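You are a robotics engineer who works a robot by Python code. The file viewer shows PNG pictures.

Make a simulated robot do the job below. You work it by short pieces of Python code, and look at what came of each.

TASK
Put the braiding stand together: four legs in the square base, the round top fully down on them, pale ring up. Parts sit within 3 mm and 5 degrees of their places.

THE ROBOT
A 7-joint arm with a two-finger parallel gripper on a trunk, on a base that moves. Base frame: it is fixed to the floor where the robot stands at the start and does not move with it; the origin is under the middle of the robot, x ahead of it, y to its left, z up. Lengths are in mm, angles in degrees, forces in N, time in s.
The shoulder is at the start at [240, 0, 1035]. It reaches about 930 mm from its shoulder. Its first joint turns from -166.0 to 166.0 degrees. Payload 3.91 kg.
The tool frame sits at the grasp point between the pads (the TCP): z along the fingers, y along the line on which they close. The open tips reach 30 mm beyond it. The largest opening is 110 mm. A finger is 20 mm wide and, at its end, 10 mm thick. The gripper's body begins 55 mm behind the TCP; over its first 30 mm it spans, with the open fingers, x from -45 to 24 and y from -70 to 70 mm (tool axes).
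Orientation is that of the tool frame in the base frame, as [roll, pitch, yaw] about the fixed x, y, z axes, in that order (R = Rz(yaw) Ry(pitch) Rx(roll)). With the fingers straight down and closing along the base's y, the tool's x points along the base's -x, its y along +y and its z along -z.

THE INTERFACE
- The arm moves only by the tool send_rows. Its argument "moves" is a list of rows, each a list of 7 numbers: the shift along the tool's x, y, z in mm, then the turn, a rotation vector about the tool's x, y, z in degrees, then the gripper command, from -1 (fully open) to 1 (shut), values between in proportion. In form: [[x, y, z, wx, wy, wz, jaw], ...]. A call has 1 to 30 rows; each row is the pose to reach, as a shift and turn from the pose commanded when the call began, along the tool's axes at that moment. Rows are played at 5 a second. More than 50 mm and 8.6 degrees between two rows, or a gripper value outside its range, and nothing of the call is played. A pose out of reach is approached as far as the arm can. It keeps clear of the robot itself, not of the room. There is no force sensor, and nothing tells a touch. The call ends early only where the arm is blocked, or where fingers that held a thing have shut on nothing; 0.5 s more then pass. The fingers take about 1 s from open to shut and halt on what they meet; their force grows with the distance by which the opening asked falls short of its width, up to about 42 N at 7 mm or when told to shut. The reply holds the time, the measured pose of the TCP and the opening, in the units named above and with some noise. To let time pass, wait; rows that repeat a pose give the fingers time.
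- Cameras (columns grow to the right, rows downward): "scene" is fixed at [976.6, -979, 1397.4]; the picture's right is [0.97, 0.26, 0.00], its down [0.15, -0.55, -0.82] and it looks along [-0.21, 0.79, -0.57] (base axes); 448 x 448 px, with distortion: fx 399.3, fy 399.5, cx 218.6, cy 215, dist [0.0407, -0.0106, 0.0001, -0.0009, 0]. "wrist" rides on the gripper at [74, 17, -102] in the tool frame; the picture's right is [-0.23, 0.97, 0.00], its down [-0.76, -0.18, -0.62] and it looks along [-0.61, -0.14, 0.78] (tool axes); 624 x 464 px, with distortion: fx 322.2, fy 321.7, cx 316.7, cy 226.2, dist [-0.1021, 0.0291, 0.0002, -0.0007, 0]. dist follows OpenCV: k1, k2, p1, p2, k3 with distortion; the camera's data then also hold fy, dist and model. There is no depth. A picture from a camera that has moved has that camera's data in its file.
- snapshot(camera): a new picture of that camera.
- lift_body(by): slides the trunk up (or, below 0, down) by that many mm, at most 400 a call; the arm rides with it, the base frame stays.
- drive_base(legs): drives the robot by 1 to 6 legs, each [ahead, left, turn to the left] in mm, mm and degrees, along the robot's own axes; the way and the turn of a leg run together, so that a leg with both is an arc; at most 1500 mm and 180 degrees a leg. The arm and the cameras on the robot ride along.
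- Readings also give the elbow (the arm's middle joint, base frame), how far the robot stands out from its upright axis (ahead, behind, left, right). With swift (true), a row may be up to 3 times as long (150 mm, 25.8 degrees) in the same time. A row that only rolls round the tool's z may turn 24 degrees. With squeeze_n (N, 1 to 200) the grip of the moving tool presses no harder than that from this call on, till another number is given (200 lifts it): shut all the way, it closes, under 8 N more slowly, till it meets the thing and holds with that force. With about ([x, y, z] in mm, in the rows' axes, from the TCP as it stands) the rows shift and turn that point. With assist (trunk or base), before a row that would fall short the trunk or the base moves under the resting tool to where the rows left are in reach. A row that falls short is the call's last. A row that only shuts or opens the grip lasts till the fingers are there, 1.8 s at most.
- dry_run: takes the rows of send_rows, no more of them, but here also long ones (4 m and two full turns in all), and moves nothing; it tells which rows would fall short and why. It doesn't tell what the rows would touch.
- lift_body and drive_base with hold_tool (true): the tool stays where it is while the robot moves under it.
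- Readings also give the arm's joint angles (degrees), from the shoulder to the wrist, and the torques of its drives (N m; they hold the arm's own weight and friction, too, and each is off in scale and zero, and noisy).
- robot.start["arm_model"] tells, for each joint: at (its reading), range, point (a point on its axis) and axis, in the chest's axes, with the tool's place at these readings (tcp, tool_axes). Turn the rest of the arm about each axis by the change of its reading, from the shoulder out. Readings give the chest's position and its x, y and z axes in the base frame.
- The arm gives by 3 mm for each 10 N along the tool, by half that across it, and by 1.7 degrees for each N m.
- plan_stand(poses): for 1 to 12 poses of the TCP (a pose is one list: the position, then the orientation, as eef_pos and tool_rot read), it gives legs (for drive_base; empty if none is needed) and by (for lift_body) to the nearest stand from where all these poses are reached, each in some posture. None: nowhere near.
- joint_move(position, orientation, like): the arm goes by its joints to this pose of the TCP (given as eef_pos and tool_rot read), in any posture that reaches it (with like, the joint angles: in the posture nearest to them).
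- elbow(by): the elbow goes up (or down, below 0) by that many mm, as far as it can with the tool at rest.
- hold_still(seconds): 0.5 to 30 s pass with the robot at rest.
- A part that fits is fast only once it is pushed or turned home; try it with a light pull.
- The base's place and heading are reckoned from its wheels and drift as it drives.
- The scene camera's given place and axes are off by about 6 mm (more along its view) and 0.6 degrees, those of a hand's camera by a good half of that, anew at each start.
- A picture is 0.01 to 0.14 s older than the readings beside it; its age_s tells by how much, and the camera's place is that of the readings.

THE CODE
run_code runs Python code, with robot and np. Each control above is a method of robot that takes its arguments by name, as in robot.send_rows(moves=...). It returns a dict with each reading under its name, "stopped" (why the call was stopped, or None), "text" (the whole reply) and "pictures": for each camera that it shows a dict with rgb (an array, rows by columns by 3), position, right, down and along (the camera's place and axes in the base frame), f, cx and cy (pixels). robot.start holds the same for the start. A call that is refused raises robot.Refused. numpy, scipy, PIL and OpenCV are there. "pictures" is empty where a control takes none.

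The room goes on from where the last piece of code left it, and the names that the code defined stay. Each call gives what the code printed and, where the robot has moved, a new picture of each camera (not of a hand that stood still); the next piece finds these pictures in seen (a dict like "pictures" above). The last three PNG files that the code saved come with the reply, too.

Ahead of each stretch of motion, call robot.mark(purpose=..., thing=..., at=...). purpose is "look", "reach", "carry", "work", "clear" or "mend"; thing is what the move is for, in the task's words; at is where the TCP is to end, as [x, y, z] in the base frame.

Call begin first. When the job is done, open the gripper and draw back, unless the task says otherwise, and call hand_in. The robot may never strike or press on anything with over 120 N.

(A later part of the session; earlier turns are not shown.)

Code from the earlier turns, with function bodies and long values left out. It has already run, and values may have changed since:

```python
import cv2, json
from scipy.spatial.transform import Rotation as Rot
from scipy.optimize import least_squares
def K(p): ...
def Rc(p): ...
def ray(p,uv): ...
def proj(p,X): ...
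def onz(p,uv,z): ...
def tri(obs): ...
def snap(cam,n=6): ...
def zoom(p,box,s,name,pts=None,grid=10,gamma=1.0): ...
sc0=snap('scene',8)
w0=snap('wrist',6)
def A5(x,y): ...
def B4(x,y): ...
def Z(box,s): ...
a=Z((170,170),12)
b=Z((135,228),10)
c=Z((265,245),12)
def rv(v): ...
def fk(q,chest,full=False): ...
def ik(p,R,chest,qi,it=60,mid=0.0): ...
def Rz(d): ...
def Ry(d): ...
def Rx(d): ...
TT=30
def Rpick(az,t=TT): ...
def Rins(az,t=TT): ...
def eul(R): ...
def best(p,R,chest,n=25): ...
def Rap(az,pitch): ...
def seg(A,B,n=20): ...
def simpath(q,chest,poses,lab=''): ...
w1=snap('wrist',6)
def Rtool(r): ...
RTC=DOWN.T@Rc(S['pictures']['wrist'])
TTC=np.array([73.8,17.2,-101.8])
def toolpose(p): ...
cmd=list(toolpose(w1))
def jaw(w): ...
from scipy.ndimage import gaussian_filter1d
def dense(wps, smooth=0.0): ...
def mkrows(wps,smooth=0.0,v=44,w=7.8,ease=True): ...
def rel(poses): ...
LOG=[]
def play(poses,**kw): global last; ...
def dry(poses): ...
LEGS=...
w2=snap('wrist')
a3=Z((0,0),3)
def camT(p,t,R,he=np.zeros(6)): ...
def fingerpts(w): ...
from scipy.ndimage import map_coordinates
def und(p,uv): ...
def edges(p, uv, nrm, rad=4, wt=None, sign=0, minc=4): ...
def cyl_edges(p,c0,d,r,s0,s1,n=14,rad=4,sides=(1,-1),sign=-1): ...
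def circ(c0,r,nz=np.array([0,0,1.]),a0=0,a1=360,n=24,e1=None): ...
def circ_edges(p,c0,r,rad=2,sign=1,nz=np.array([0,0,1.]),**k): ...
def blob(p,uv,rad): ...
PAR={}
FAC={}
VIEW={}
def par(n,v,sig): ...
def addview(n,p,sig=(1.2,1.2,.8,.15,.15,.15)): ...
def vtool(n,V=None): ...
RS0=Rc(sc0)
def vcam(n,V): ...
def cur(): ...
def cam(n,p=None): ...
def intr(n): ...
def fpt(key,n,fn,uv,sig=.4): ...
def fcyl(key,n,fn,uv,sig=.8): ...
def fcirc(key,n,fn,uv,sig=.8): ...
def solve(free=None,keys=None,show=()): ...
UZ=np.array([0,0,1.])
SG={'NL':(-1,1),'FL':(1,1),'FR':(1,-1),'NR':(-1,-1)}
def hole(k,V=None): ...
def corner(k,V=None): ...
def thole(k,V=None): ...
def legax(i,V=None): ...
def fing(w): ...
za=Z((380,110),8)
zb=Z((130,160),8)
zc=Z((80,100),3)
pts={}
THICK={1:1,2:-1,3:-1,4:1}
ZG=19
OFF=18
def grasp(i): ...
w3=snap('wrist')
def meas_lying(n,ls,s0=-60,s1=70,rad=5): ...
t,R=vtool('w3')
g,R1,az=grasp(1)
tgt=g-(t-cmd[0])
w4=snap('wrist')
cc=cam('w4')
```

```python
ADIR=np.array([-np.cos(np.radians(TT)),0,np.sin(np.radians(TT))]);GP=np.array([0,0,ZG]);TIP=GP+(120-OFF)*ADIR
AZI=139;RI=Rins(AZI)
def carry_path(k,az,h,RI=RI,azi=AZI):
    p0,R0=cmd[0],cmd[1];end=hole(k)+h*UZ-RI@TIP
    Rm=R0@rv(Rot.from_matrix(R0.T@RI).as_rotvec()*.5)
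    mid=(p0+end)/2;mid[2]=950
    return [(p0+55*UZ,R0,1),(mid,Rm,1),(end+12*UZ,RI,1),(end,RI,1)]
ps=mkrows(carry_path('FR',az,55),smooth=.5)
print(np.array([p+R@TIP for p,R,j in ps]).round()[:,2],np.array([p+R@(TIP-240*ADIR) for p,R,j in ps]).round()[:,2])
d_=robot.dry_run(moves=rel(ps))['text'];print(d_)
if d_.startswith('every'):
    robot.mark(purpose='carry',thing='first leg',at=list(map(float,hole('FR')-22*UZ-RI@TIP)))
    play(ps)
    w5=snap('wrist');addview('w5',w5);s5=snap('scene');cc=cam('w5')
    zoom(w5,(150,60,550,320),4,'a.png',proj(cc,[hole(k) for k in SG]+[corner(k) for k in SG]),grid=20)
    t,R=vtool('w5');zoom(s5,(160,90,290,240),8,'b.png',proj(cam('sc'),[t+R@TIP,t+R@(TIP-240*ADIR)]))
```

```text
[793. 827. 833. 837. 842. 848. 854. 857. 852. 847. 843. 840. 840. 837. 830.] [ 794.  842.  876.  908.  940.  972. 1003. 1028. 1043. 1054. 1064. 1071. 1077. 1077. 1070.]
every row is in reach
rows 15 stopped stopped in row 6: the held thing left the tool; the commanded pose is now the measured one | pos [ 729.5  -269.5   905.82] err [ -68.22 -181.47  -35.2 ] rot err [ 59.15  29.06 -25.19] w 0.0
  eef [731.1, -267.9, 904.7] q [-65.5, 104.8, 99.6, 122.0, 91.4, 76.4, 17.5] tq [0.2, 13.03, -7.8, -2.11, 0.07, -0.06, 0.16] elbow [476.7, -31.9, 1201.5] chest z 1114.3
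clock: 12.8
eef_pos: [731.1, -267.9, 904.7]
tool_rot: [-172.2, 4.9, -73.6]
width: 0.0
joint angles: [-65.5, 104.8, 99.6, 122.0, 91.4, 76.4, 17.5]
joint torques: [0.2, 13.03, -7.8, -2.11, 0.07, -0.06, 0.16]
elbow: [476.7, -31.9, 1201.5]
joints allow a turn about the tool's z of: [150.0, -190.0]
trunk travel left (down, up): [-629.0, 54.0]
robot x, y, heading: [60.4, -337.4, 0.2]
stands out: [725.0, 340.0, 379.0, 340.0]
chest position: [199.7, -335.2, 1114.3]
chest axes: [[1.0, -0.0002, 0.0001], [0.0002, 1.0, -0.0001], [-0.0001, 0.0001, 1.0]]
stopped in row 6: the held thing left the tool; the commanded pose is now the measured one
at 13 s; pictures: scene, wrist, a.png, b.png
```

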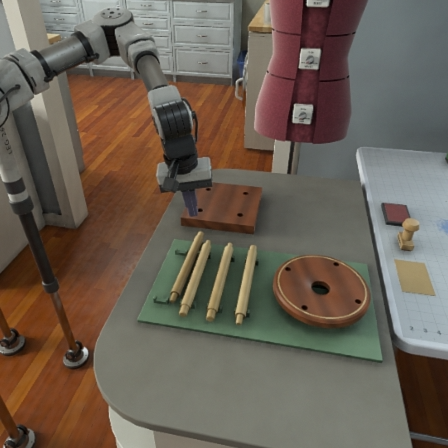

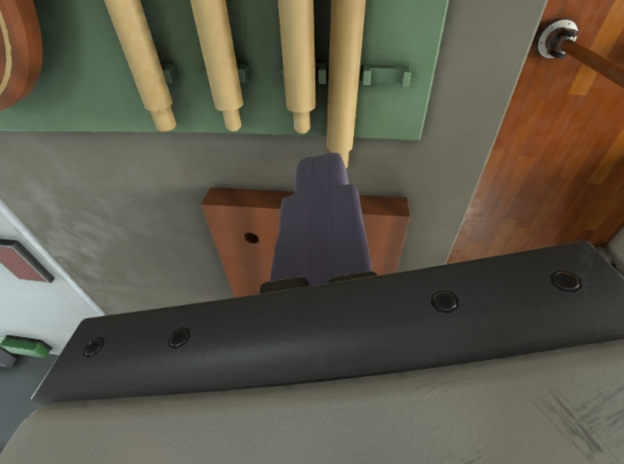

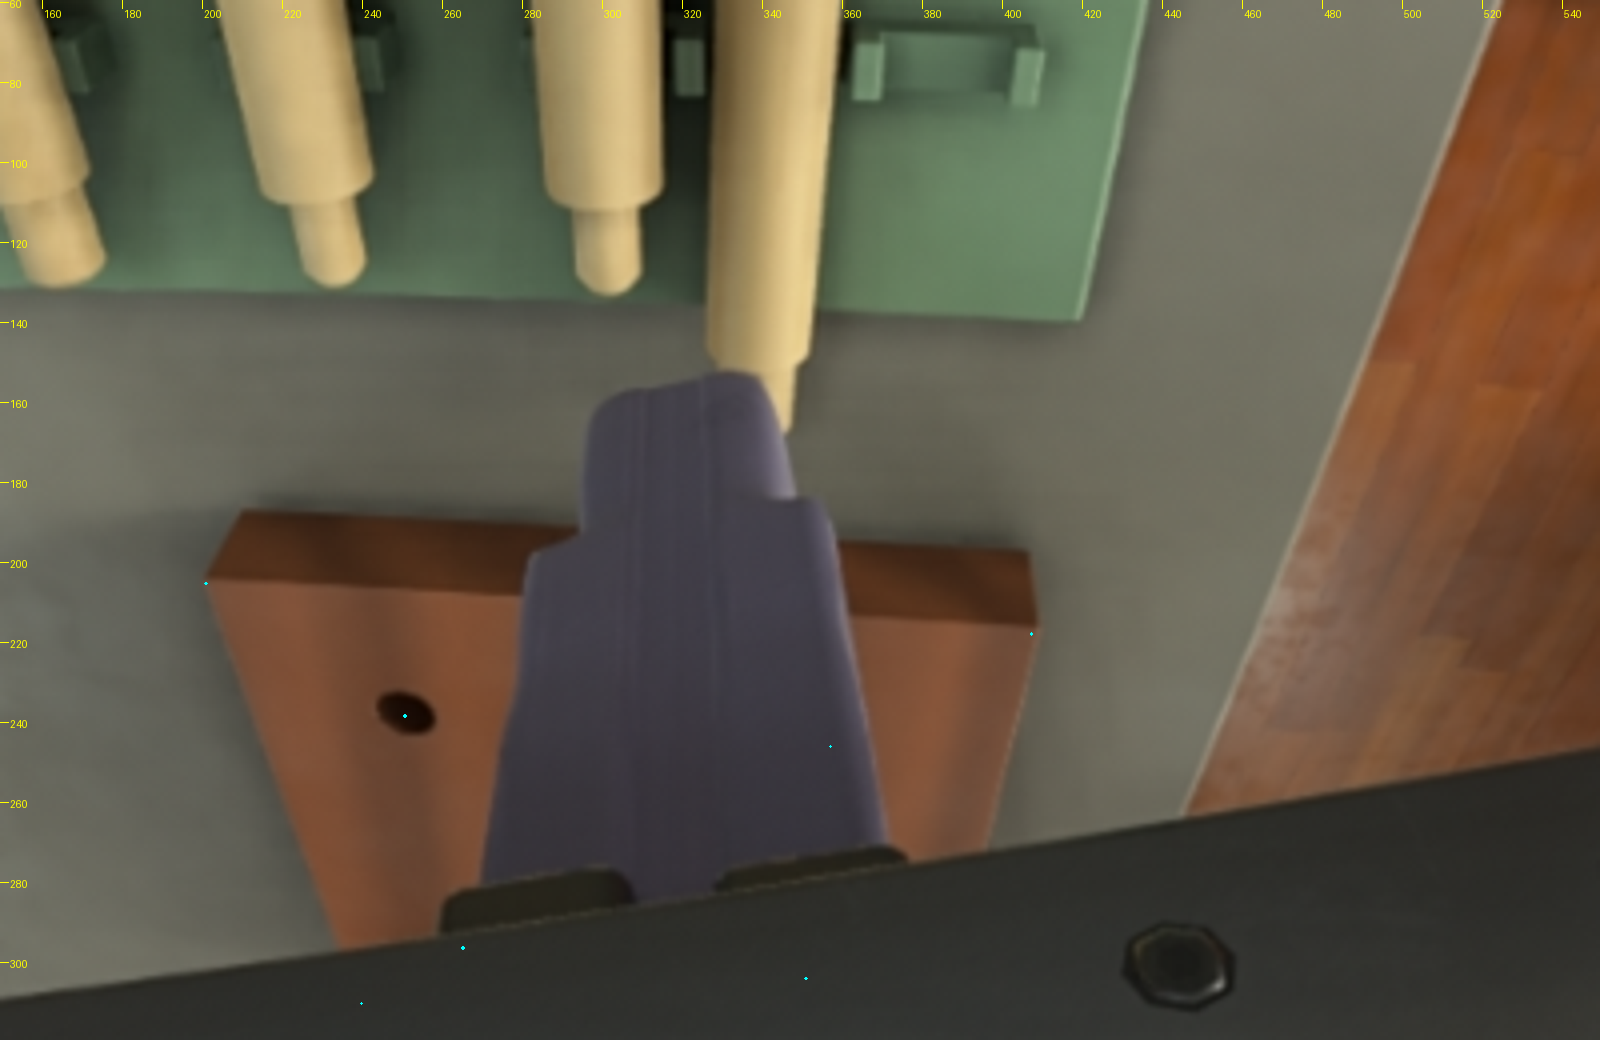

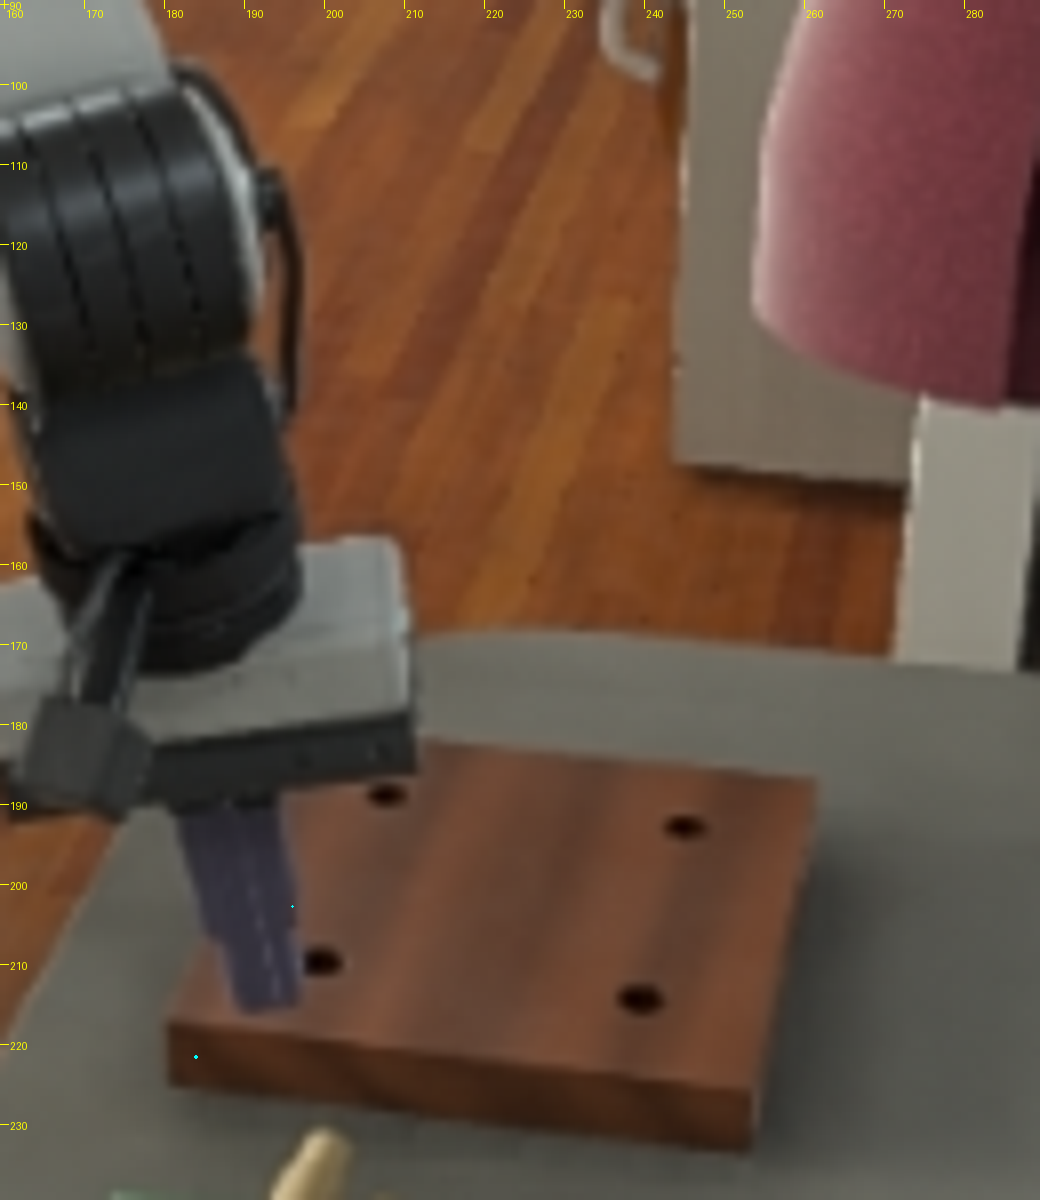

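```python
print([repr(p[2]) for p in ps]); print(np.array([p[0] for p in ps[:7]]))
for l in LOG: print(l['clock'],l['width'])
t,R=toolpose(w5);cmd[:]=[t,R,1.0]
zoom(s5,(135,220,275,335),10,'a.png')
zoom(w5,(200,0,460,200),6,'b.png',proj(cam('tool',w0),fingerpts(2.5)),grid=20)
zoom(w4,(240,130,400,290),8,'c.png',proj(cam('tool',w0),fingerpts(22)),gamma=.55)
```

```text
['0.9999999999999998', '0.9999999999999998', '0.9999999999999998', '0.9999999999999998', '0.9999999999999998', '0.9999999999999998', '0.9999999999999998', '0.9999999999999998', '0.9999999999999998', '0.9999999999999998', '0.9999999999999998', '0.9999999999999998', '0.9999999999999998', '0.9999999999999998', '0.9999999999999998']
[[ 704.89 -342.26  810.03]
 [ 708.69 -331.85  850.18]
 [ 715.99 -311.87  868.99]
 [ 723.29 -291.88  885.76]
 [ 730.58 -271.9   902.53]
 [ 737.88 -251.91  919.29]
 [ 745.18 -231.93  935.88]]
8.0 80.8
9.5 42.2
11.1 19.5
12.8 0.0
at 13 s; pictures: a.png, b.png, c.png
```

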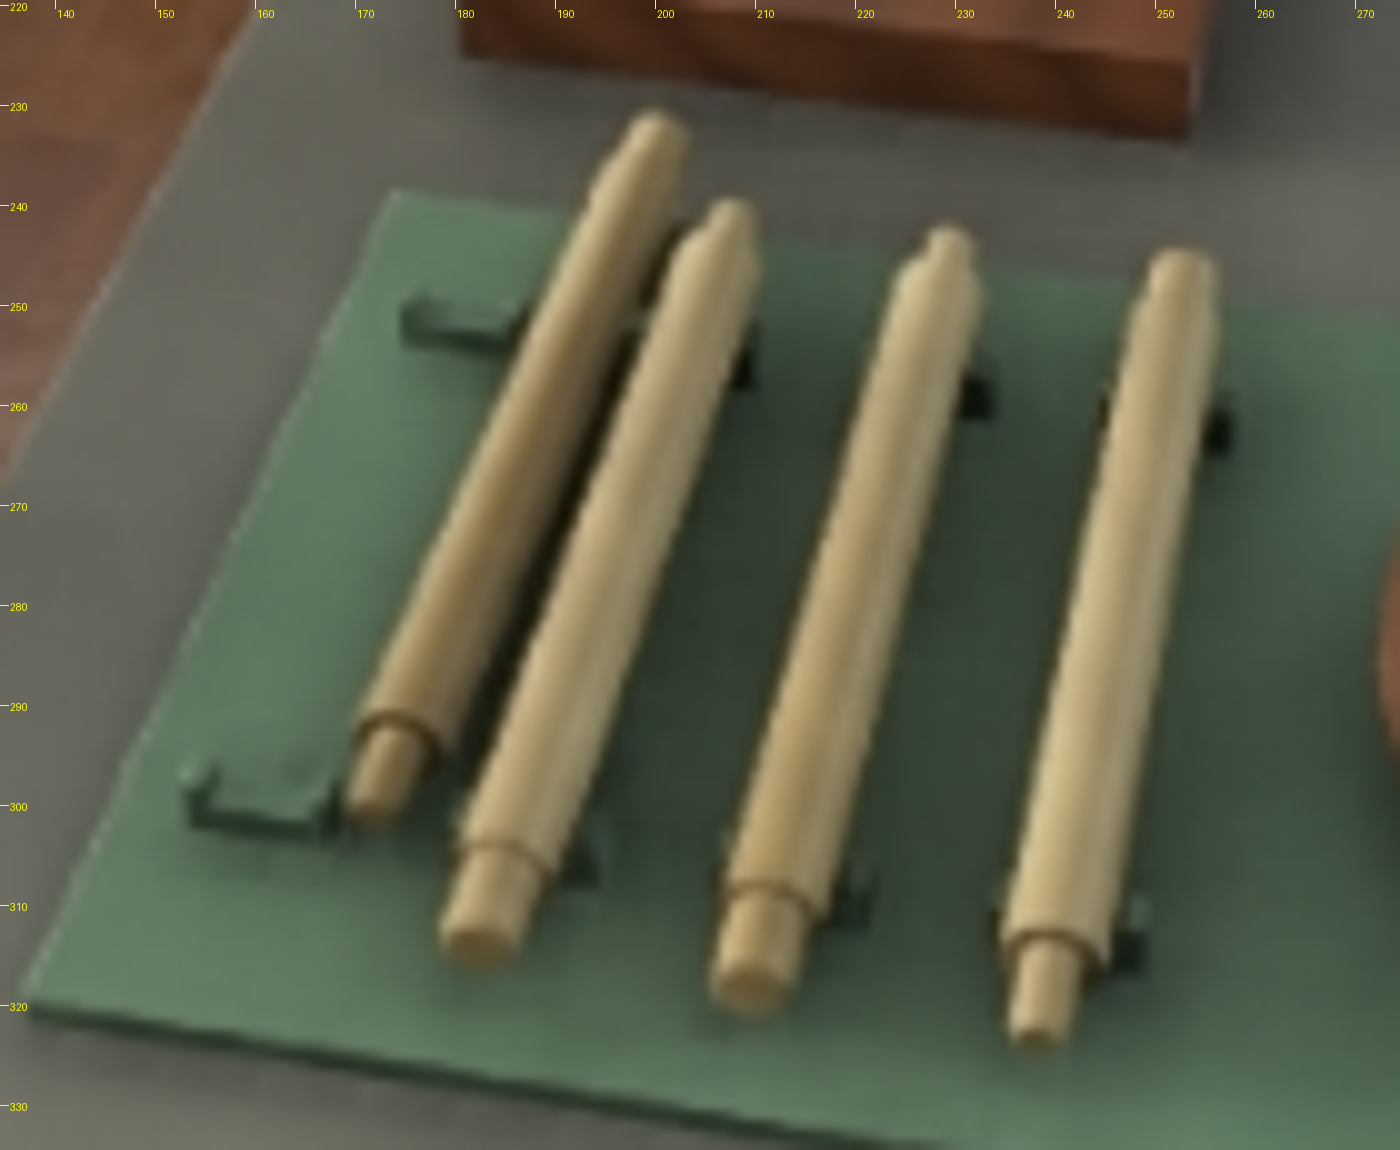

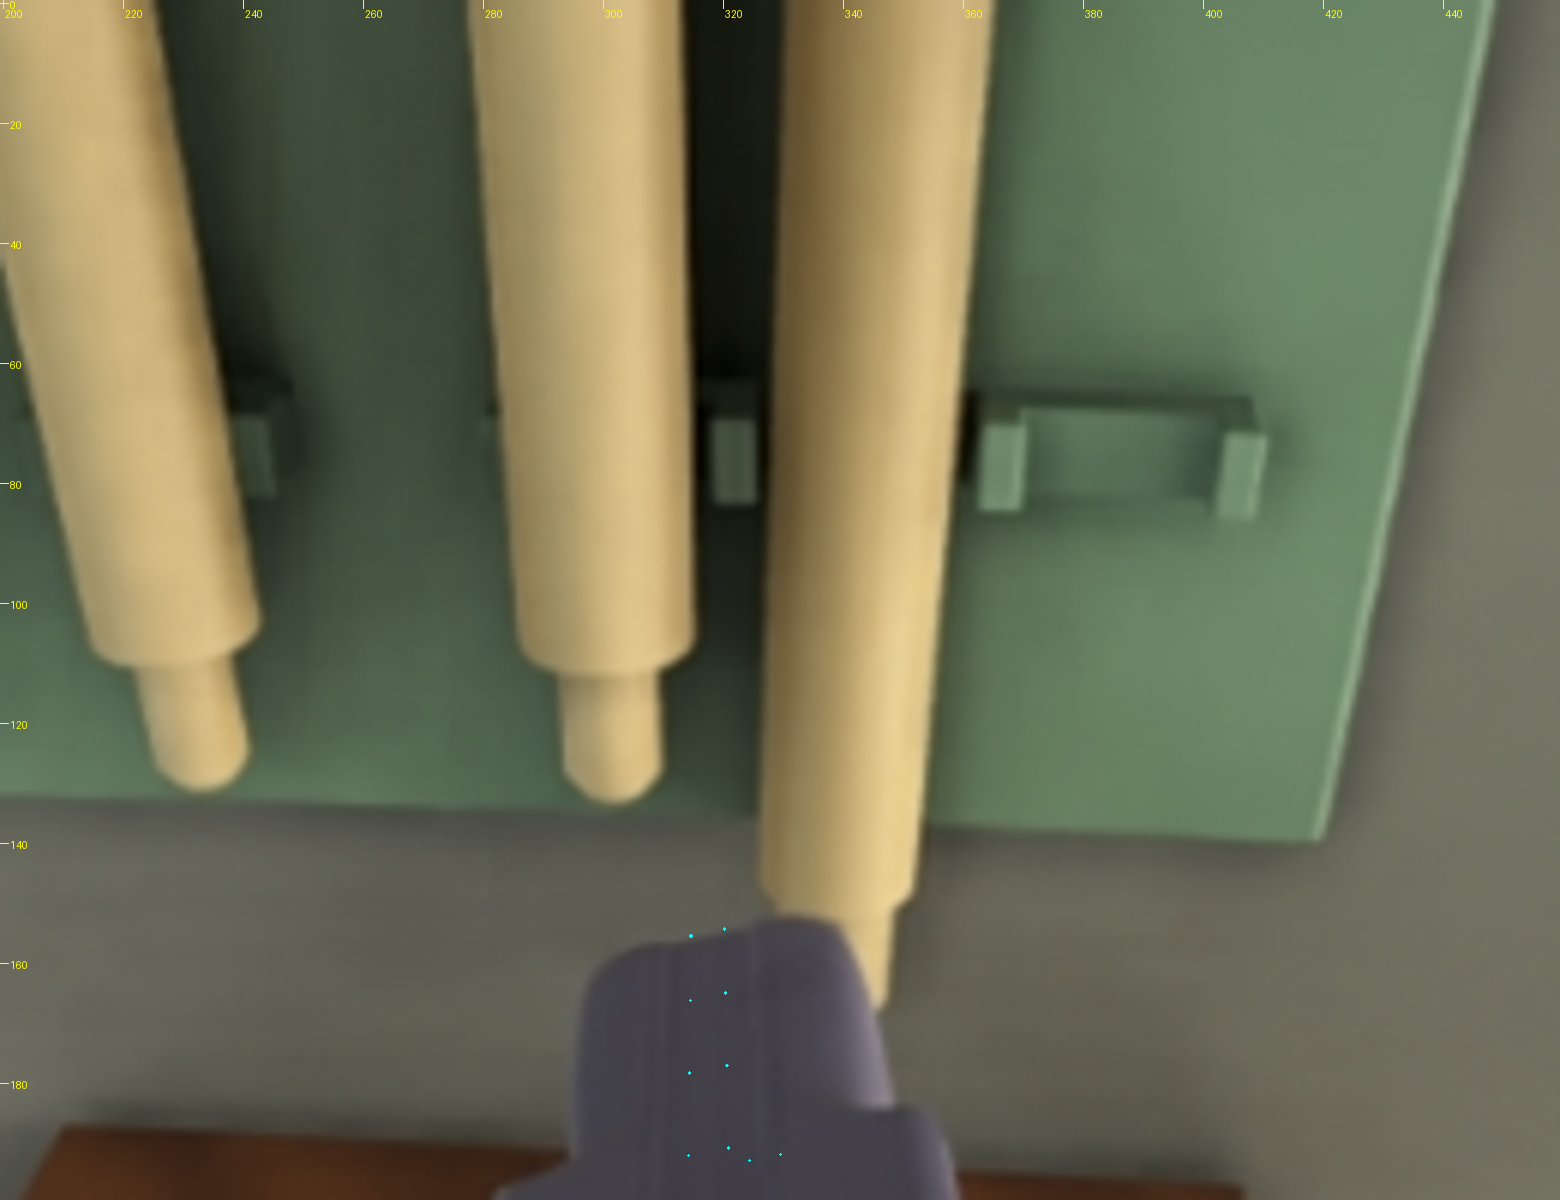

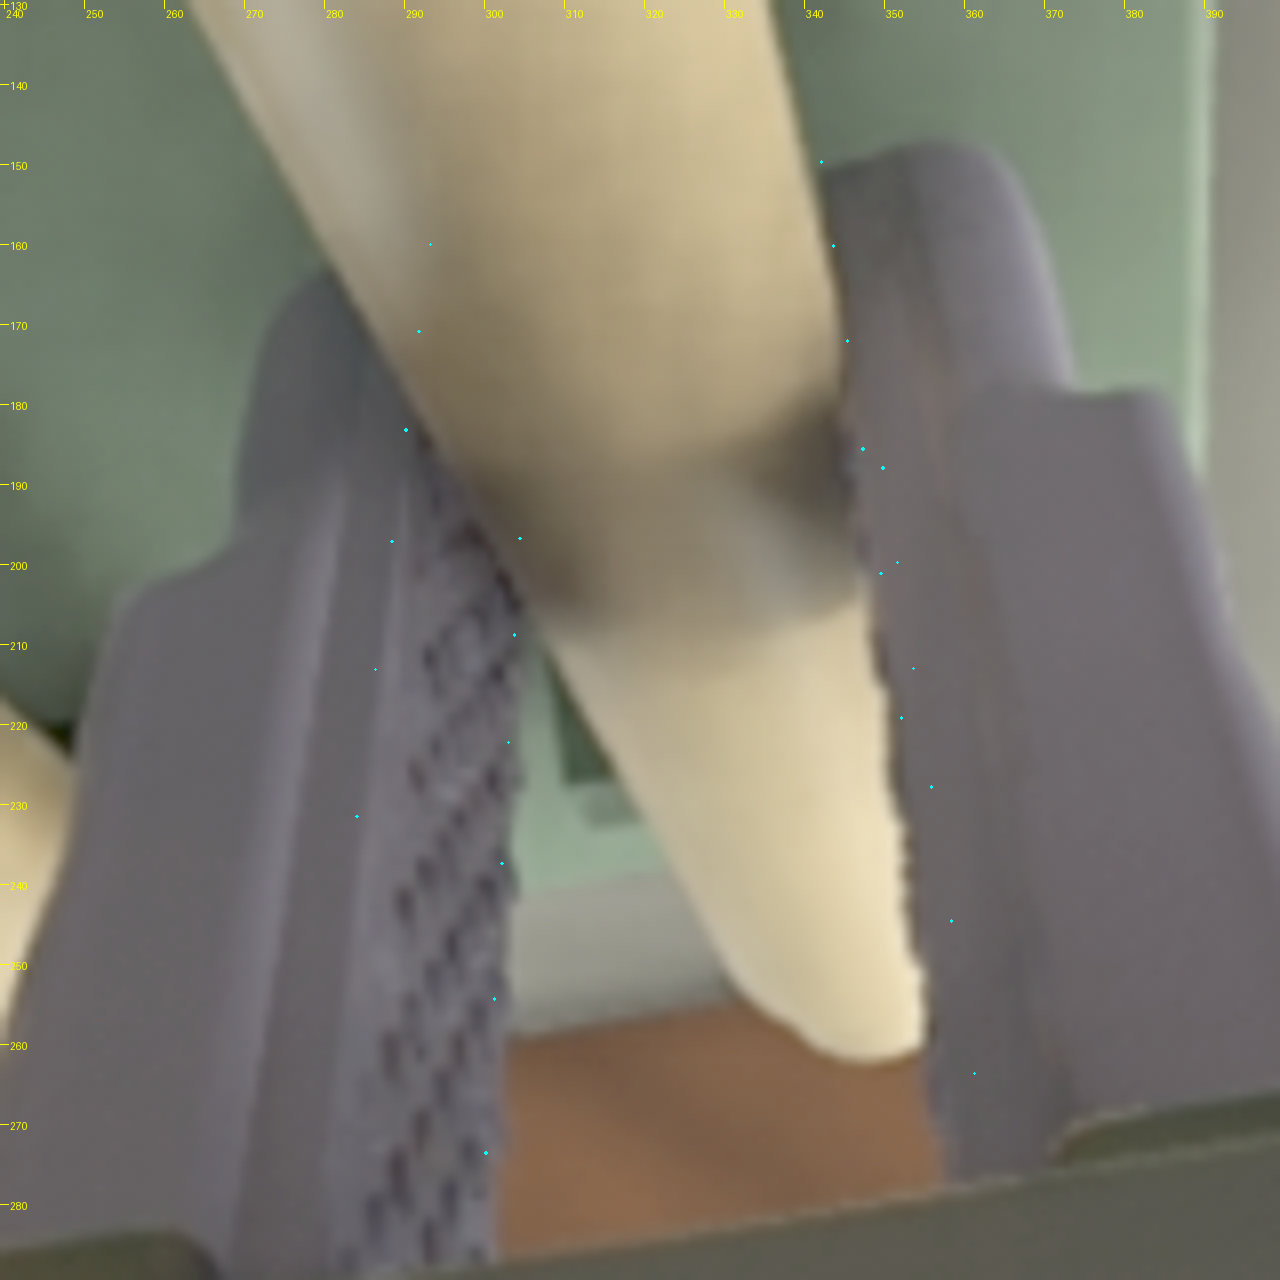

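```python
def rel(poses): return [[*map(float,cmd[1].T@(p-cmd[0])),*map(float,np.degrees(Rot.from_matrix(cmd[1].T@R).as_rotvec())),round(float(j),3)] for p,R,j in poses]
a4=Z((150,60),4)
fpt('w5FR','w5',lambda V:hole('FR',V),blob(w5,a4(406,713),10),.4)
for k,q in[('FR',(205,578)),('NR',(1038,626))]: fpt('w5c'+k,'w5',lambda V,k=k:corner(k,V),a4(*q),.6)
par('baseh',[28],10)
for k,q in[('FR',(243,510)),('NR',(1029,551))]: fpt('w5cb'+k,'w5',lambda V,k=k:corner(k,V)-V['baseh']*UZ,a4(*q),.6)
fpt('w5m2','w5',lambda V:np.r_[V['m2'],V['matz']],a4(1081,320),.6)
meas_lying('w5',(3,4),45,95,4)
meas_lying('w4',(1,),-75,0);meas_lying('w4',(2,),-60,0)
solve(show=['he','legz','leg3','leg4','matz','vw5','base','baseh'])
par('L1',[733,-315,762.4,93.5,0],np.array([10,10,3,3,.3]));par('L2',[764.5,-347,771.8,93.7,0],np.array([10,3,.5,3,.1]))
def Lax(n,V=None):
    V=V or cur();l=V[n];return l[:3],(Rz(l[3])@Ry(l[4]))[:,0],V['legz'][1]
b2=Z((135,220),10)
for it in range(2):
    keys=[]
    for n,e0,s0 in[('L1',(372,813),10),('L2',(478,947),45)]:
        fcyl(n+'sc','sc',lambda V,n=n:Lax(n,V),cyl_edges(cam('sc',s5),*Lax(n),-70,60,rad=2.5),1.2)
        fcyl(n+'w5','w5',lambda V,n=n:Lax(n,V),cyl_edges(cam('w5'),*Lax(n),s0,90,rad=4))
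        fpt(n+'e','sc',lambda V,n=n:Lax(n,V)[0]-V['legL']*Lax(n,V)[1],b2(*e0),.5);keys+=[n+'sc',n+'w5',n+'e']
    solve(['L1','L2'],keys,show=['L1','L2'])
cc=cam('w5');P_=[]
for (c0,d,r),rt,sh in[(Lax('L2'),6,98),(legax(3),6,98),(legax(4),8.3,98),(Lax('L1'),8.3,98)]:
    P_+=list(proj(cc,circ(c0+sh*d,r,d,e1=UZ,a0=-90,a1=90,n=9)))+list(proj(cc,circ(c0+118*d,rt,d,e1=UZ,a0=-90,a1=90,n=9)))
    e=cyl_edges(cc,c0,d,rt,105,113,n=6,rad=3)
    print([round(abs((c0-o)@np.cross(dd,d))/np.linalg.norm(np.cross(dd,d)),2) for o,dd in[ray(cc,u) for u in e]])
zoom(w5,(130,80,370,180),7,'a.png',P_)
e=circ_edges(cc,hole('FR'),8.7,rad=3);print(np.array([np.linalg.norm(onz(cc,u,hole('FR')[2])-hole('FR')) for u in e]))
```

```text
cost 46.2 big px: {'f80': 0.64, 'scm1': 0.66, 'scleg1': 0.57, 'w0leg2': 0.58, 'w1leg2': 0.59, 'w3NR': 0.59, 'w4leg2': 1.39}
  he [-2.64 -3.23  2.38  0.04 -0.04 -0.06] +- [0.54 0.42 1.01 0.12 0.15 0.09]
  legz [771.79  10.53] +- [1.02 0.05]
  leg3 [ 819.87 -344.44   93.81] +- [0.8  2.06 0.2 ]
  leg4 [ 877.71 -340.34   93.73] +- [0.97 2.07 0.23]
  matz [752.24] +- [1.38]
  vw5 [ 0.43  0.92 -0.49  0.03  0.06 -0.02] +- [0.74 1.   0.62 0.13 0.13 0.11]
  base [749.94 -48.17 774.84   3.89 112.04  99.71   8.7 ] +- [1.   1.95 1.18 0.2  0.5  0.49 2.  ]
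  baseh [27.28] +- [0.75]
cost 4.3 big px: {}
  L1 [ 731.43 -312.78  764.33   92.11   -0.08] +- [0.2  1.74 1.2  0.21 0.29]
  L2 [ 764.7  -347.45  771.87   93.6    -0.01] +- [0.27 1.21 0.46 0.22 0.1 ]
cost 4.1 big px: {}
  L1 [ 731.46 -312.78  764.3    92.13   -0.08] +- [0.21 1.73 1.19 0.21 0.29]
  L2 [ 764.7  -347.45  771.87   93.61   -0.01] +- [0.27 1.21 0.46 0.22 0.1 ]
[np.float64(6.42), np.float64(6.41), np.float64(6.35), np.float64(6.27), np.float64(6.3), np.float64(6.37), np.float64(5.89), np.float64(5.85), np.float64(5.93), np.float64(5.93), np.float64(5.9), np.float64(5.93)]
[np.float64(6.04), np.float64(6.11), np.float64(6.11), np.float64(6.12), np.float64(6.15), np.float64(6.07), np.float64(6.08), np.float64(5.94), np.float64(5.93), np.float64(6.02), np.float64(6.03), np.float64(6.02)]
[np.float64(8.0), np.float64(8.0), np.float64(8.06), np.float64(8.17), np.float64(7.99), np.float64(8.03), np.float64(7.93), np.float64(8.02), np.float64(8.12), np.float64(8.12), np.float64(8.1), np.float64(7.91)]
[np.float64(8.08), np.float64(8.02), np.float64(8.05), np.float64(8.03), np.float64(8.03), np.float64(8.02), np.float64(7.93)]
[7.83 7.57 8.11 7.85 8.18 8.62 8.48 8.41 8.34 8.27 7.95 7.86 7.68 7.47 7.44 7.57 7.71 7.49 7.68 7.67 7.7  7.9  7.77 7.82]
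at 13 s; pictures: a.png
```

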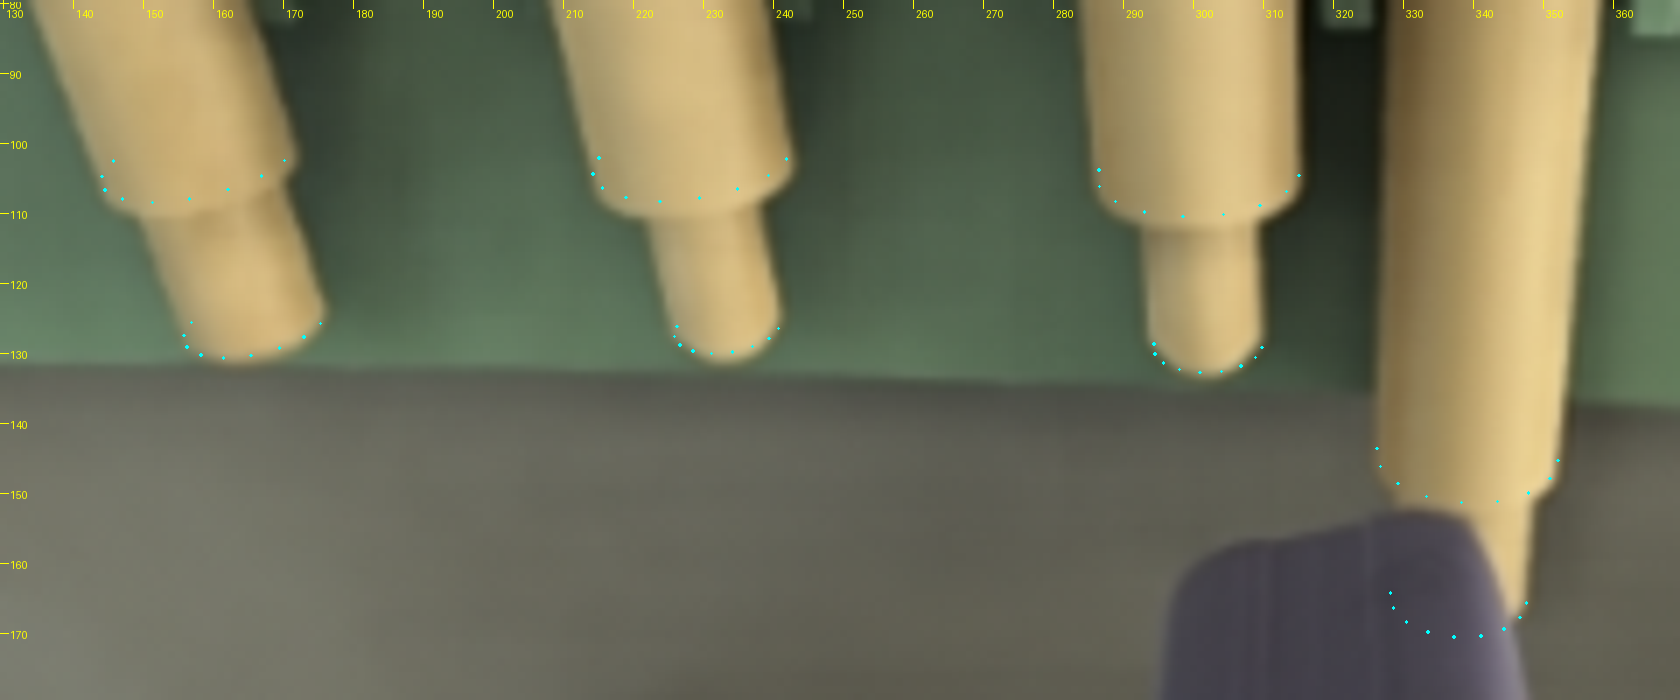

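```python
del FAC['w4leg2']
ZG=17;OFF=3;GP=np.array([0,0,ZG]);TIP=GP+(120-OFF)*ADIR
cmd[0]=(np.array(last['eef_pos'])+vtool('w5')[0])/2
g,R4,az=grasp(4)
robot.mark(purpose='reach',thing='fourth leg',at=list(map(float,g)))
play(mkrows([(g-75*R4[:,2],R4,jaw(42)),(g-38*R4[:,2],R4,jaw(42))],smooth=.4))
w6=snap('wrist');addview('w6',w6)
P_=meas_lying('w6',(4,),-70,60,7)+meas_lying('w6',(3,),-60,20,7)
solve(['vw6'],['w6leg4','w6leg3'],show=['vw6'])
P_=meas_lying('w6',(4,),-70,60,3)+meas_lying('w6',(3,),-60,20,3)
solve(['vw6'],['w6leg4','w6leg3'],show=['vw6'])
t,R=vtool('w6');print('true-cmd',t-cmd[0],np.degrees(Rot.from_matrix(R@cmd[1].T).as_rotvec()))
zoom(w6,(0,0,624,330),3,'a.png',P_+list(proj(cam('w6'),[hole(k) for k in SG]+[corner(k) for k in SG]+[thole(k) for k in SG])),grid=20)
```

```text
rows 7 stopped None | pos [ 879.13 -364.29  820.06] err [-0.16  0.49  0.64] rot err [-0.07  0.17 -0.09] w 41.4
  eef [878.2, -366.1, 819.9] q [-21.5, 95.8, 116.3, 75.9, 93.9, 91.2, 32.6] tq [0.67, 20.62, -6.73, -3.12, 0.3, 0.36, 0.32] elbow [643.3, -233.2, 1134.2] chest z 1114.3
cost 1.5 big px: {}
  vw6 [-1.05 -0.07 -0.41  0.04  0.    0.04] +- [0.17 1.2  0.18 0.13 0.15 0.08]
cost 1.6 big px: {}
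  vw6 [-1.05 -0.07 -0.44  0.04  0.    0.04] +- [0.17 1.2  0.18 0.13 0.15 0.08]
true-cmd [-1.21  0.42  0.2 ] [-0.03  0.17 -0.05]
at 15 s; pictures: scene, wrist, a.png
```

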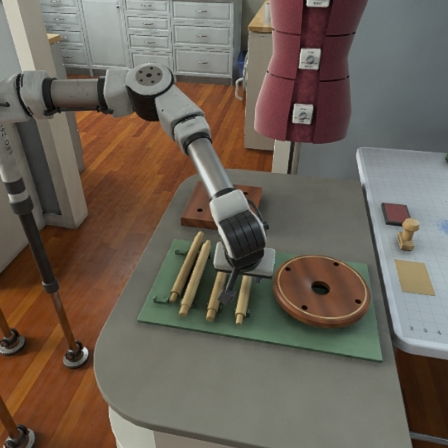

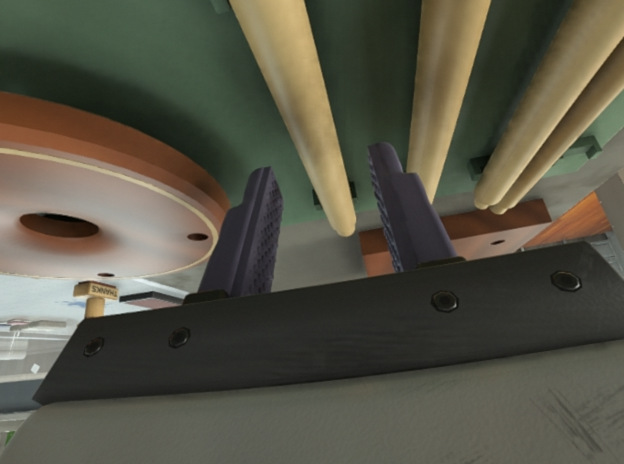

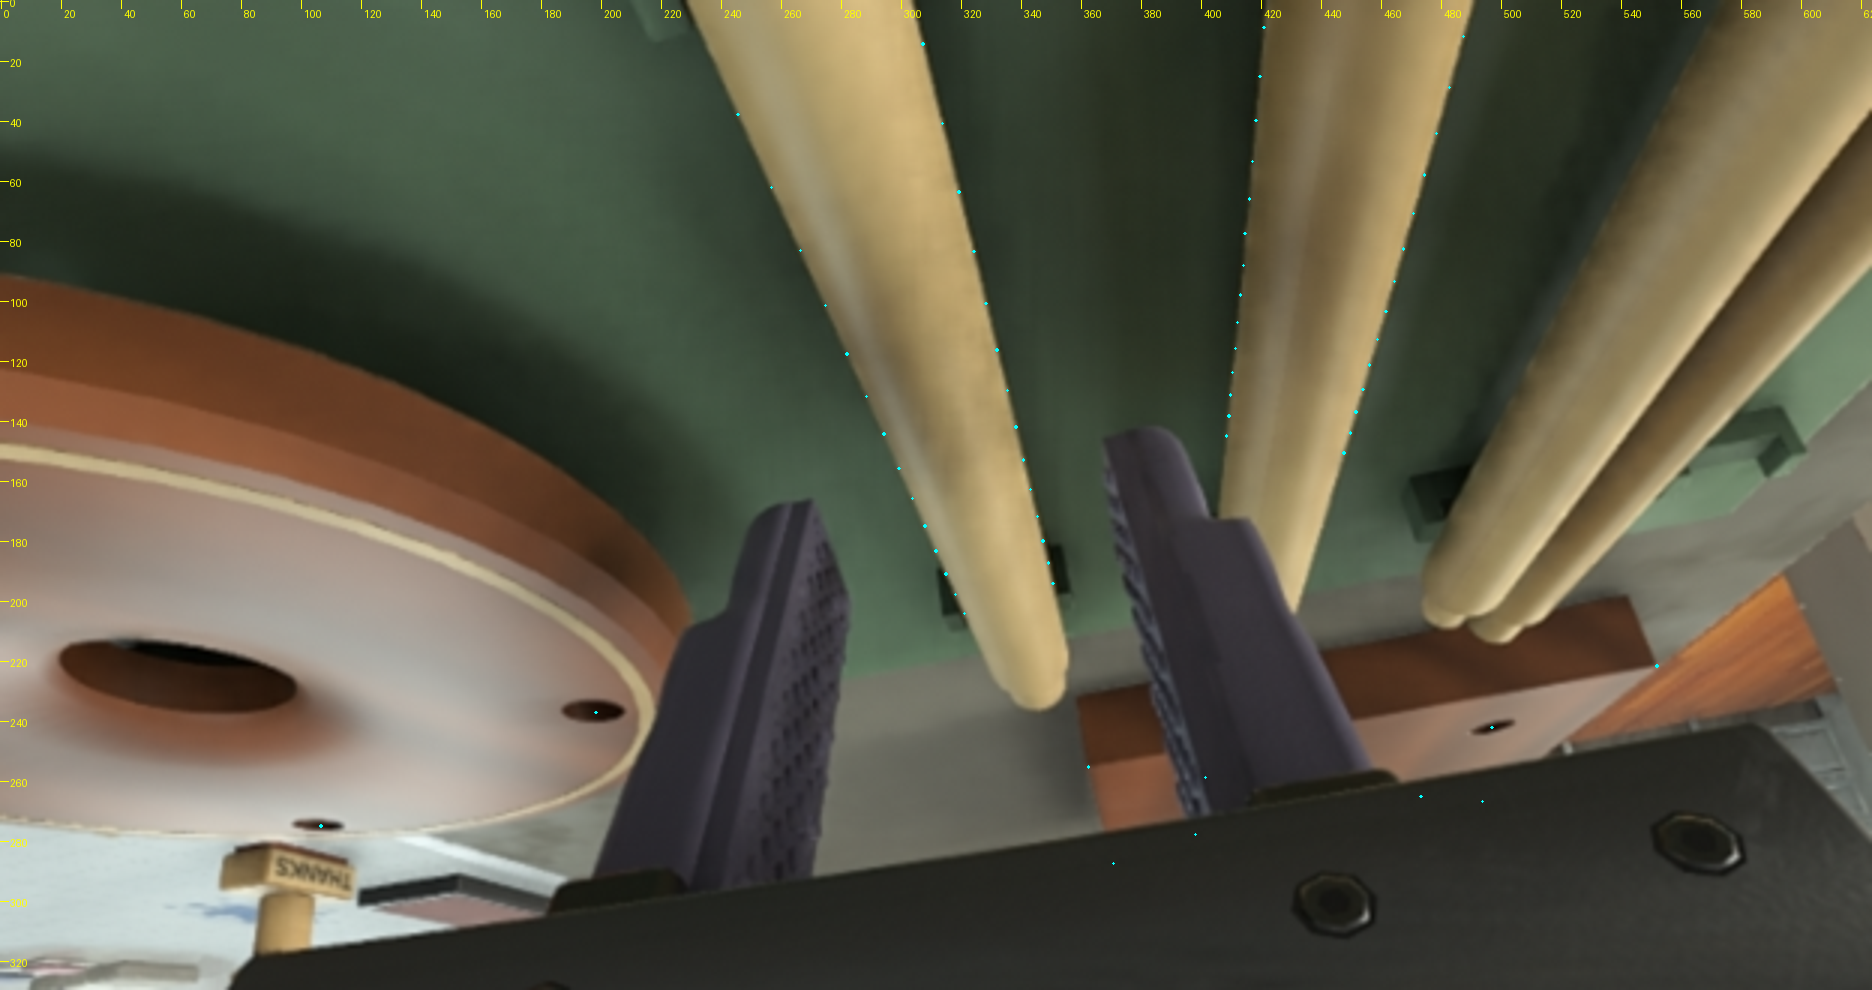

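```python
tgt=g-(t-cmd[0])
play(mkrows([(tgt,R4,jaw(42))],v=22)+[(tgt,R4,1.0)])
w7=snap('wrist');addview('w7',w7)
robot.mark(purpose='carry',thing='fourth leg',at=list(map(float,hole('FR')-21*UZ-RI@TIP)))
play([(tgt+h*UZ,R4,1.0) for h in(5,14,25)])
w8=snap('wrist');addview('w8',w8)
# leg in the hand: y offset, z at x=0, pitch, yaw, distance to the tip
def held(n,V=None):
    V=V or cur();h=V[n];a_,b_=np.radians(h[2:4]);d=np.array([-np.cos(a_)*np.cos(b_),np.sin(b_),np.sin(a_)*np.cos(b_)]);return np.array([0,h[0],h[1]]),d,V['legz'][1]
def meas_held(n,p,rad=(8,3),init=None):
    par(n,[0,ZG,TT,0,120-OFF] if init is None else init,np.array([2,3,5,2,2]));ct=cam('tool',p)
    for r_ in rad:
        e=np.vstack([cyl_edges(ct,*held(n),-88,-25,n=20,rad=r_,sign=0),cyl_edges(ct,*held(n),30,90,n=10,rad=r_,sides=(SIDE,),sign=0)])
        fcyl(n,'tool',lambda V:held(n,V),e);solve([n],[n])
    print(n,PAR[n]['v'],'+-',PAR[n]['sd']);return e
par('hx',[0,ZG,TT,0,117],1);ct=cam('tool',w7)
SIDE=1 if cyl_edges(ct,*held('hx'),-60,-30,sides=(1,),rad=8)[:,0].mean()<300 else -1
e7=meas_held('h7',w7);e8=meas_held('h8',w8)
zoom(w8,(150,0,500,320),4,'a.png',e8,grid=20)
```

```text
rows 3 stopped None | pos [ 878.04 -347.53  786.28] err [-1.24 -1.28 -0.04] rot err [-0.13  0.01 -0.02] w 19.3
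  eef [878.1, -346.7, 786.2] q [-22.5, 93.2, 118.4, 74.9, 96.1, 88.3, 33.1] tq [0.66, 19.7, -6.6, -2.2, 0.07, 0.5, 0.19] elbow [644.6, -226.0, 1119.3] chest z 1114.3
rows 3 stopped None | pos [ 877.66 -346.82  811.1 ] err [-1.61 -0.58 -0.22] rot err [-0.11  0.1  -0.07] w 19.3
  eef [877.3, -347.0, 810.4] q [-23.3, 95.5, 117.2, 76.6, 94.8, 89.8, 33.3] tq [1.03, 20.29, -6.51, -2.63, 0.23, 0.56, 0.25] elbow [643.1, -221.1, 1132.5] chest z 1114.3
cost 0.3 big px: {}
cost 0.3 big px: {}
h7 [  0.25  16.81  29.78   0.12 117.  ] +- [0.21 0.69 0.57 0.21 2.  ]
cost 0.2 big px: {}
cost 0.2 big px: {}
h8 [  0.2   17.04  29.93   0.09 117.  ] +- [0.21 0.69 0.57 0.21 2.  ]
at 17 s; pictures: scene, wrist, a.png
```

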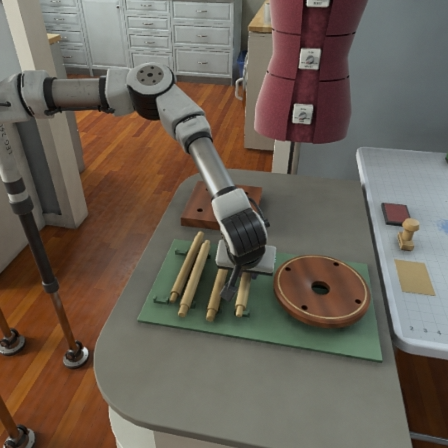

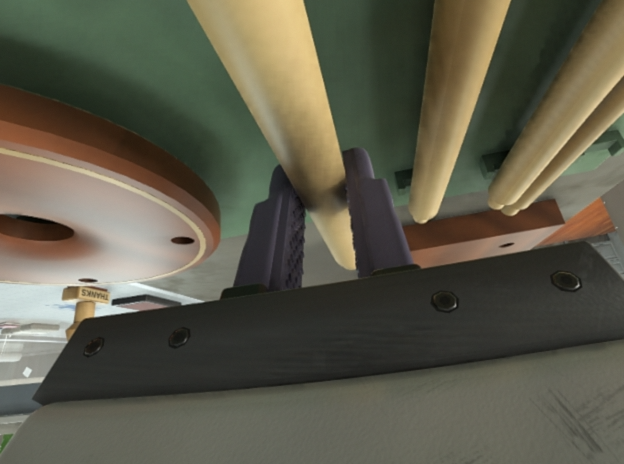

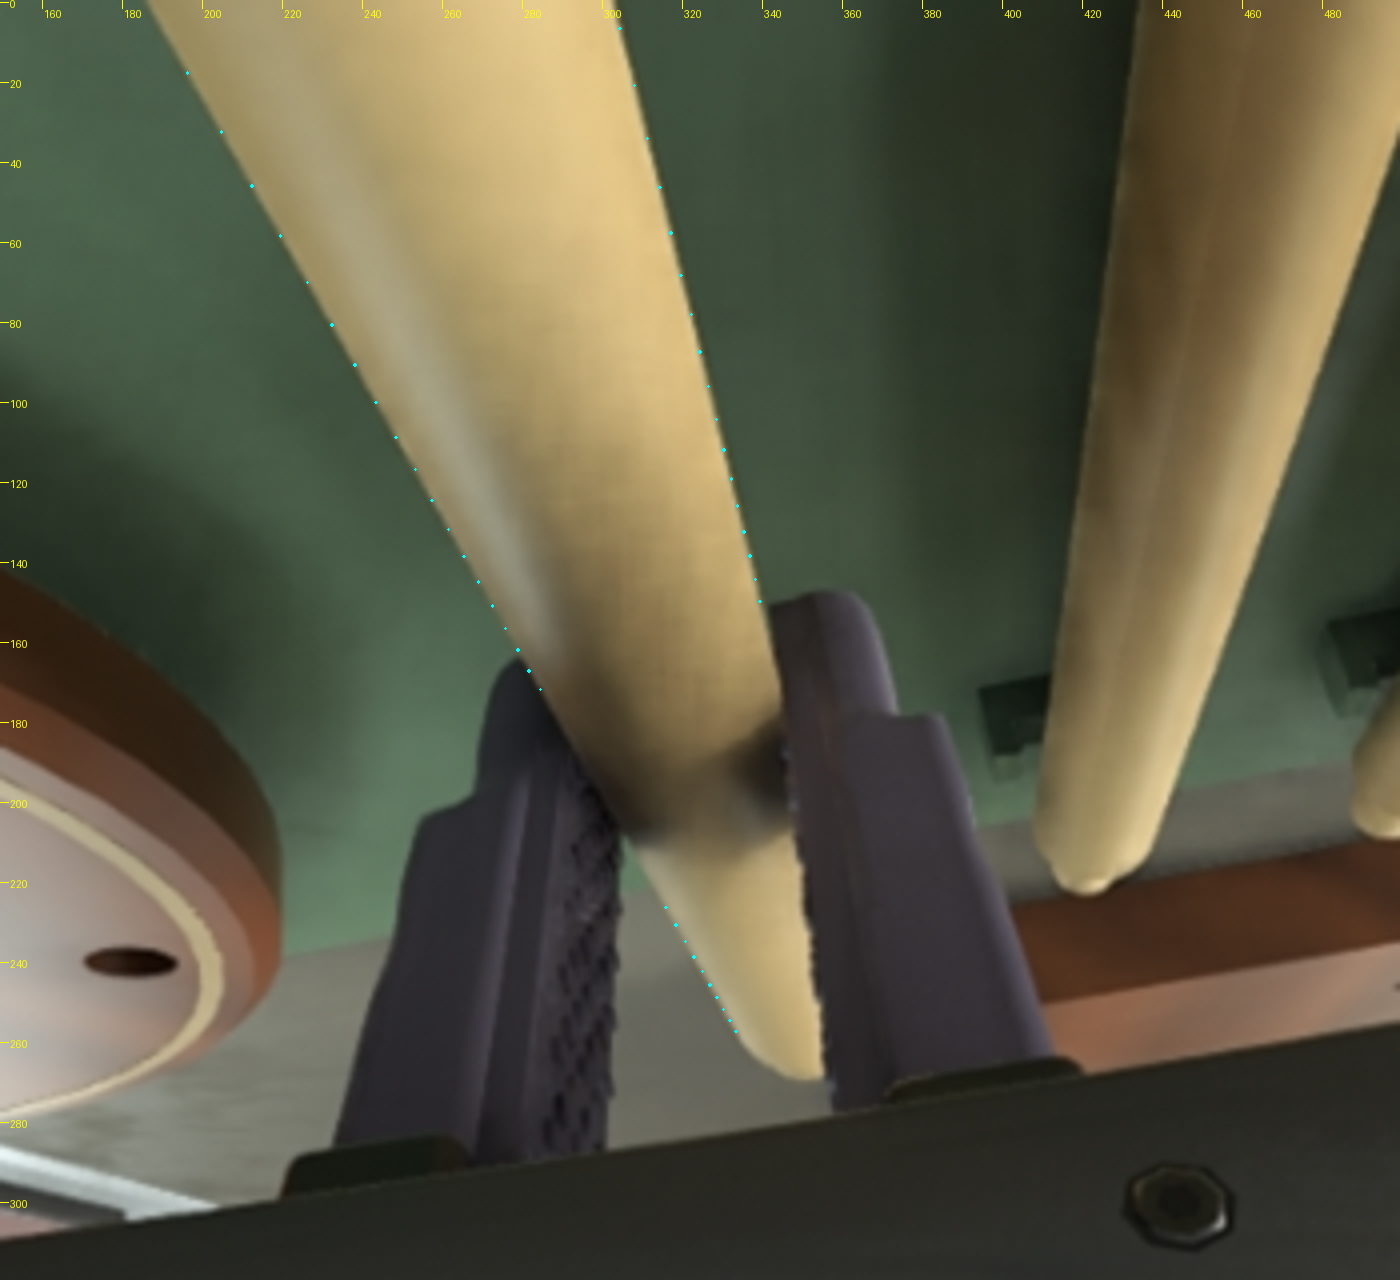

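```python
def carry_path(k,h,RI=RI,lift=20,zmid=935):
    p0,R0=cmd[0],cmd[1];end=hole(k)+h*UZ-RI@TIP
    Rm=R0@rv(Rot.from_matrix(R0.T@RI).as_rotvec()*.5)
    mid=(p0+end)/2;mid[2]=zmid
    return [(p0+lift*UZ,R0,1),(mid,Rm,1),(end+12*UZ,RI,1),(end,RI,1)]
ps=mkrows(carry_path('FR',45),smooth=.6,v=28,w=5.5)
print(np.array([p+R@TIP for p,R,j in ps]).round()[:,2],set(r_[6] for r_ in rel(ps)))
d_=robot.dry_run(moves=rel(ps))['text'];print(d_)
if d_.startswith('every'):
    play(ps)
    w9=snap('wrist');addview('w9',w9);s9=snap('scene');cc=cam('w9')
    e=meas_held('h9',w9)
    zoom(w9,(150,0,550,320),4,'a.png',list(e)+list(proj(cc,[hole(k) for k in SG]+[corner(k) for k in SG])),grid=20)
    t,R=vtool('w9');zoom(s9,(160,90,290,240),8,'b.png',proj(cam('sc'),[t+R@TIP,t+R@(TIP-240*ADIR)]))
```

```text
[806. 817. 819. 821. 822. 824. 827. 830. 833. 834. 833. 830. 827. 826. 825. 825. 826. 827. 824. 820.] {1.0}
every row is in reach
rows 20 stopped None | pos [797.96 -91.01 945.09] err [-0.57 -0.4  -0.25] rot err [ 0.18  0.15 -0.03] w 19.3
  eef [797.6, -91.6, 945.3] q [-94.8, 70.7, 83.3, 99.9, 66.6, 54.3, 49.2] tq [0.32, 15.74, -9.14, 1.83, -0.7, -0.65, 0.18] elbow [306.2, 4.6, 996.7] chest z 1115.2
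cost 10.7 big px: {'h9': 1.14}
cost 2.5 big px: {}
h9 [  0.14  17.52  29.87   0.05 117.  ] +- [0.21 0.7  0.58 0.21 2.  ]
at 22 s; pictures: scene, wrist, a.png, b.png
```

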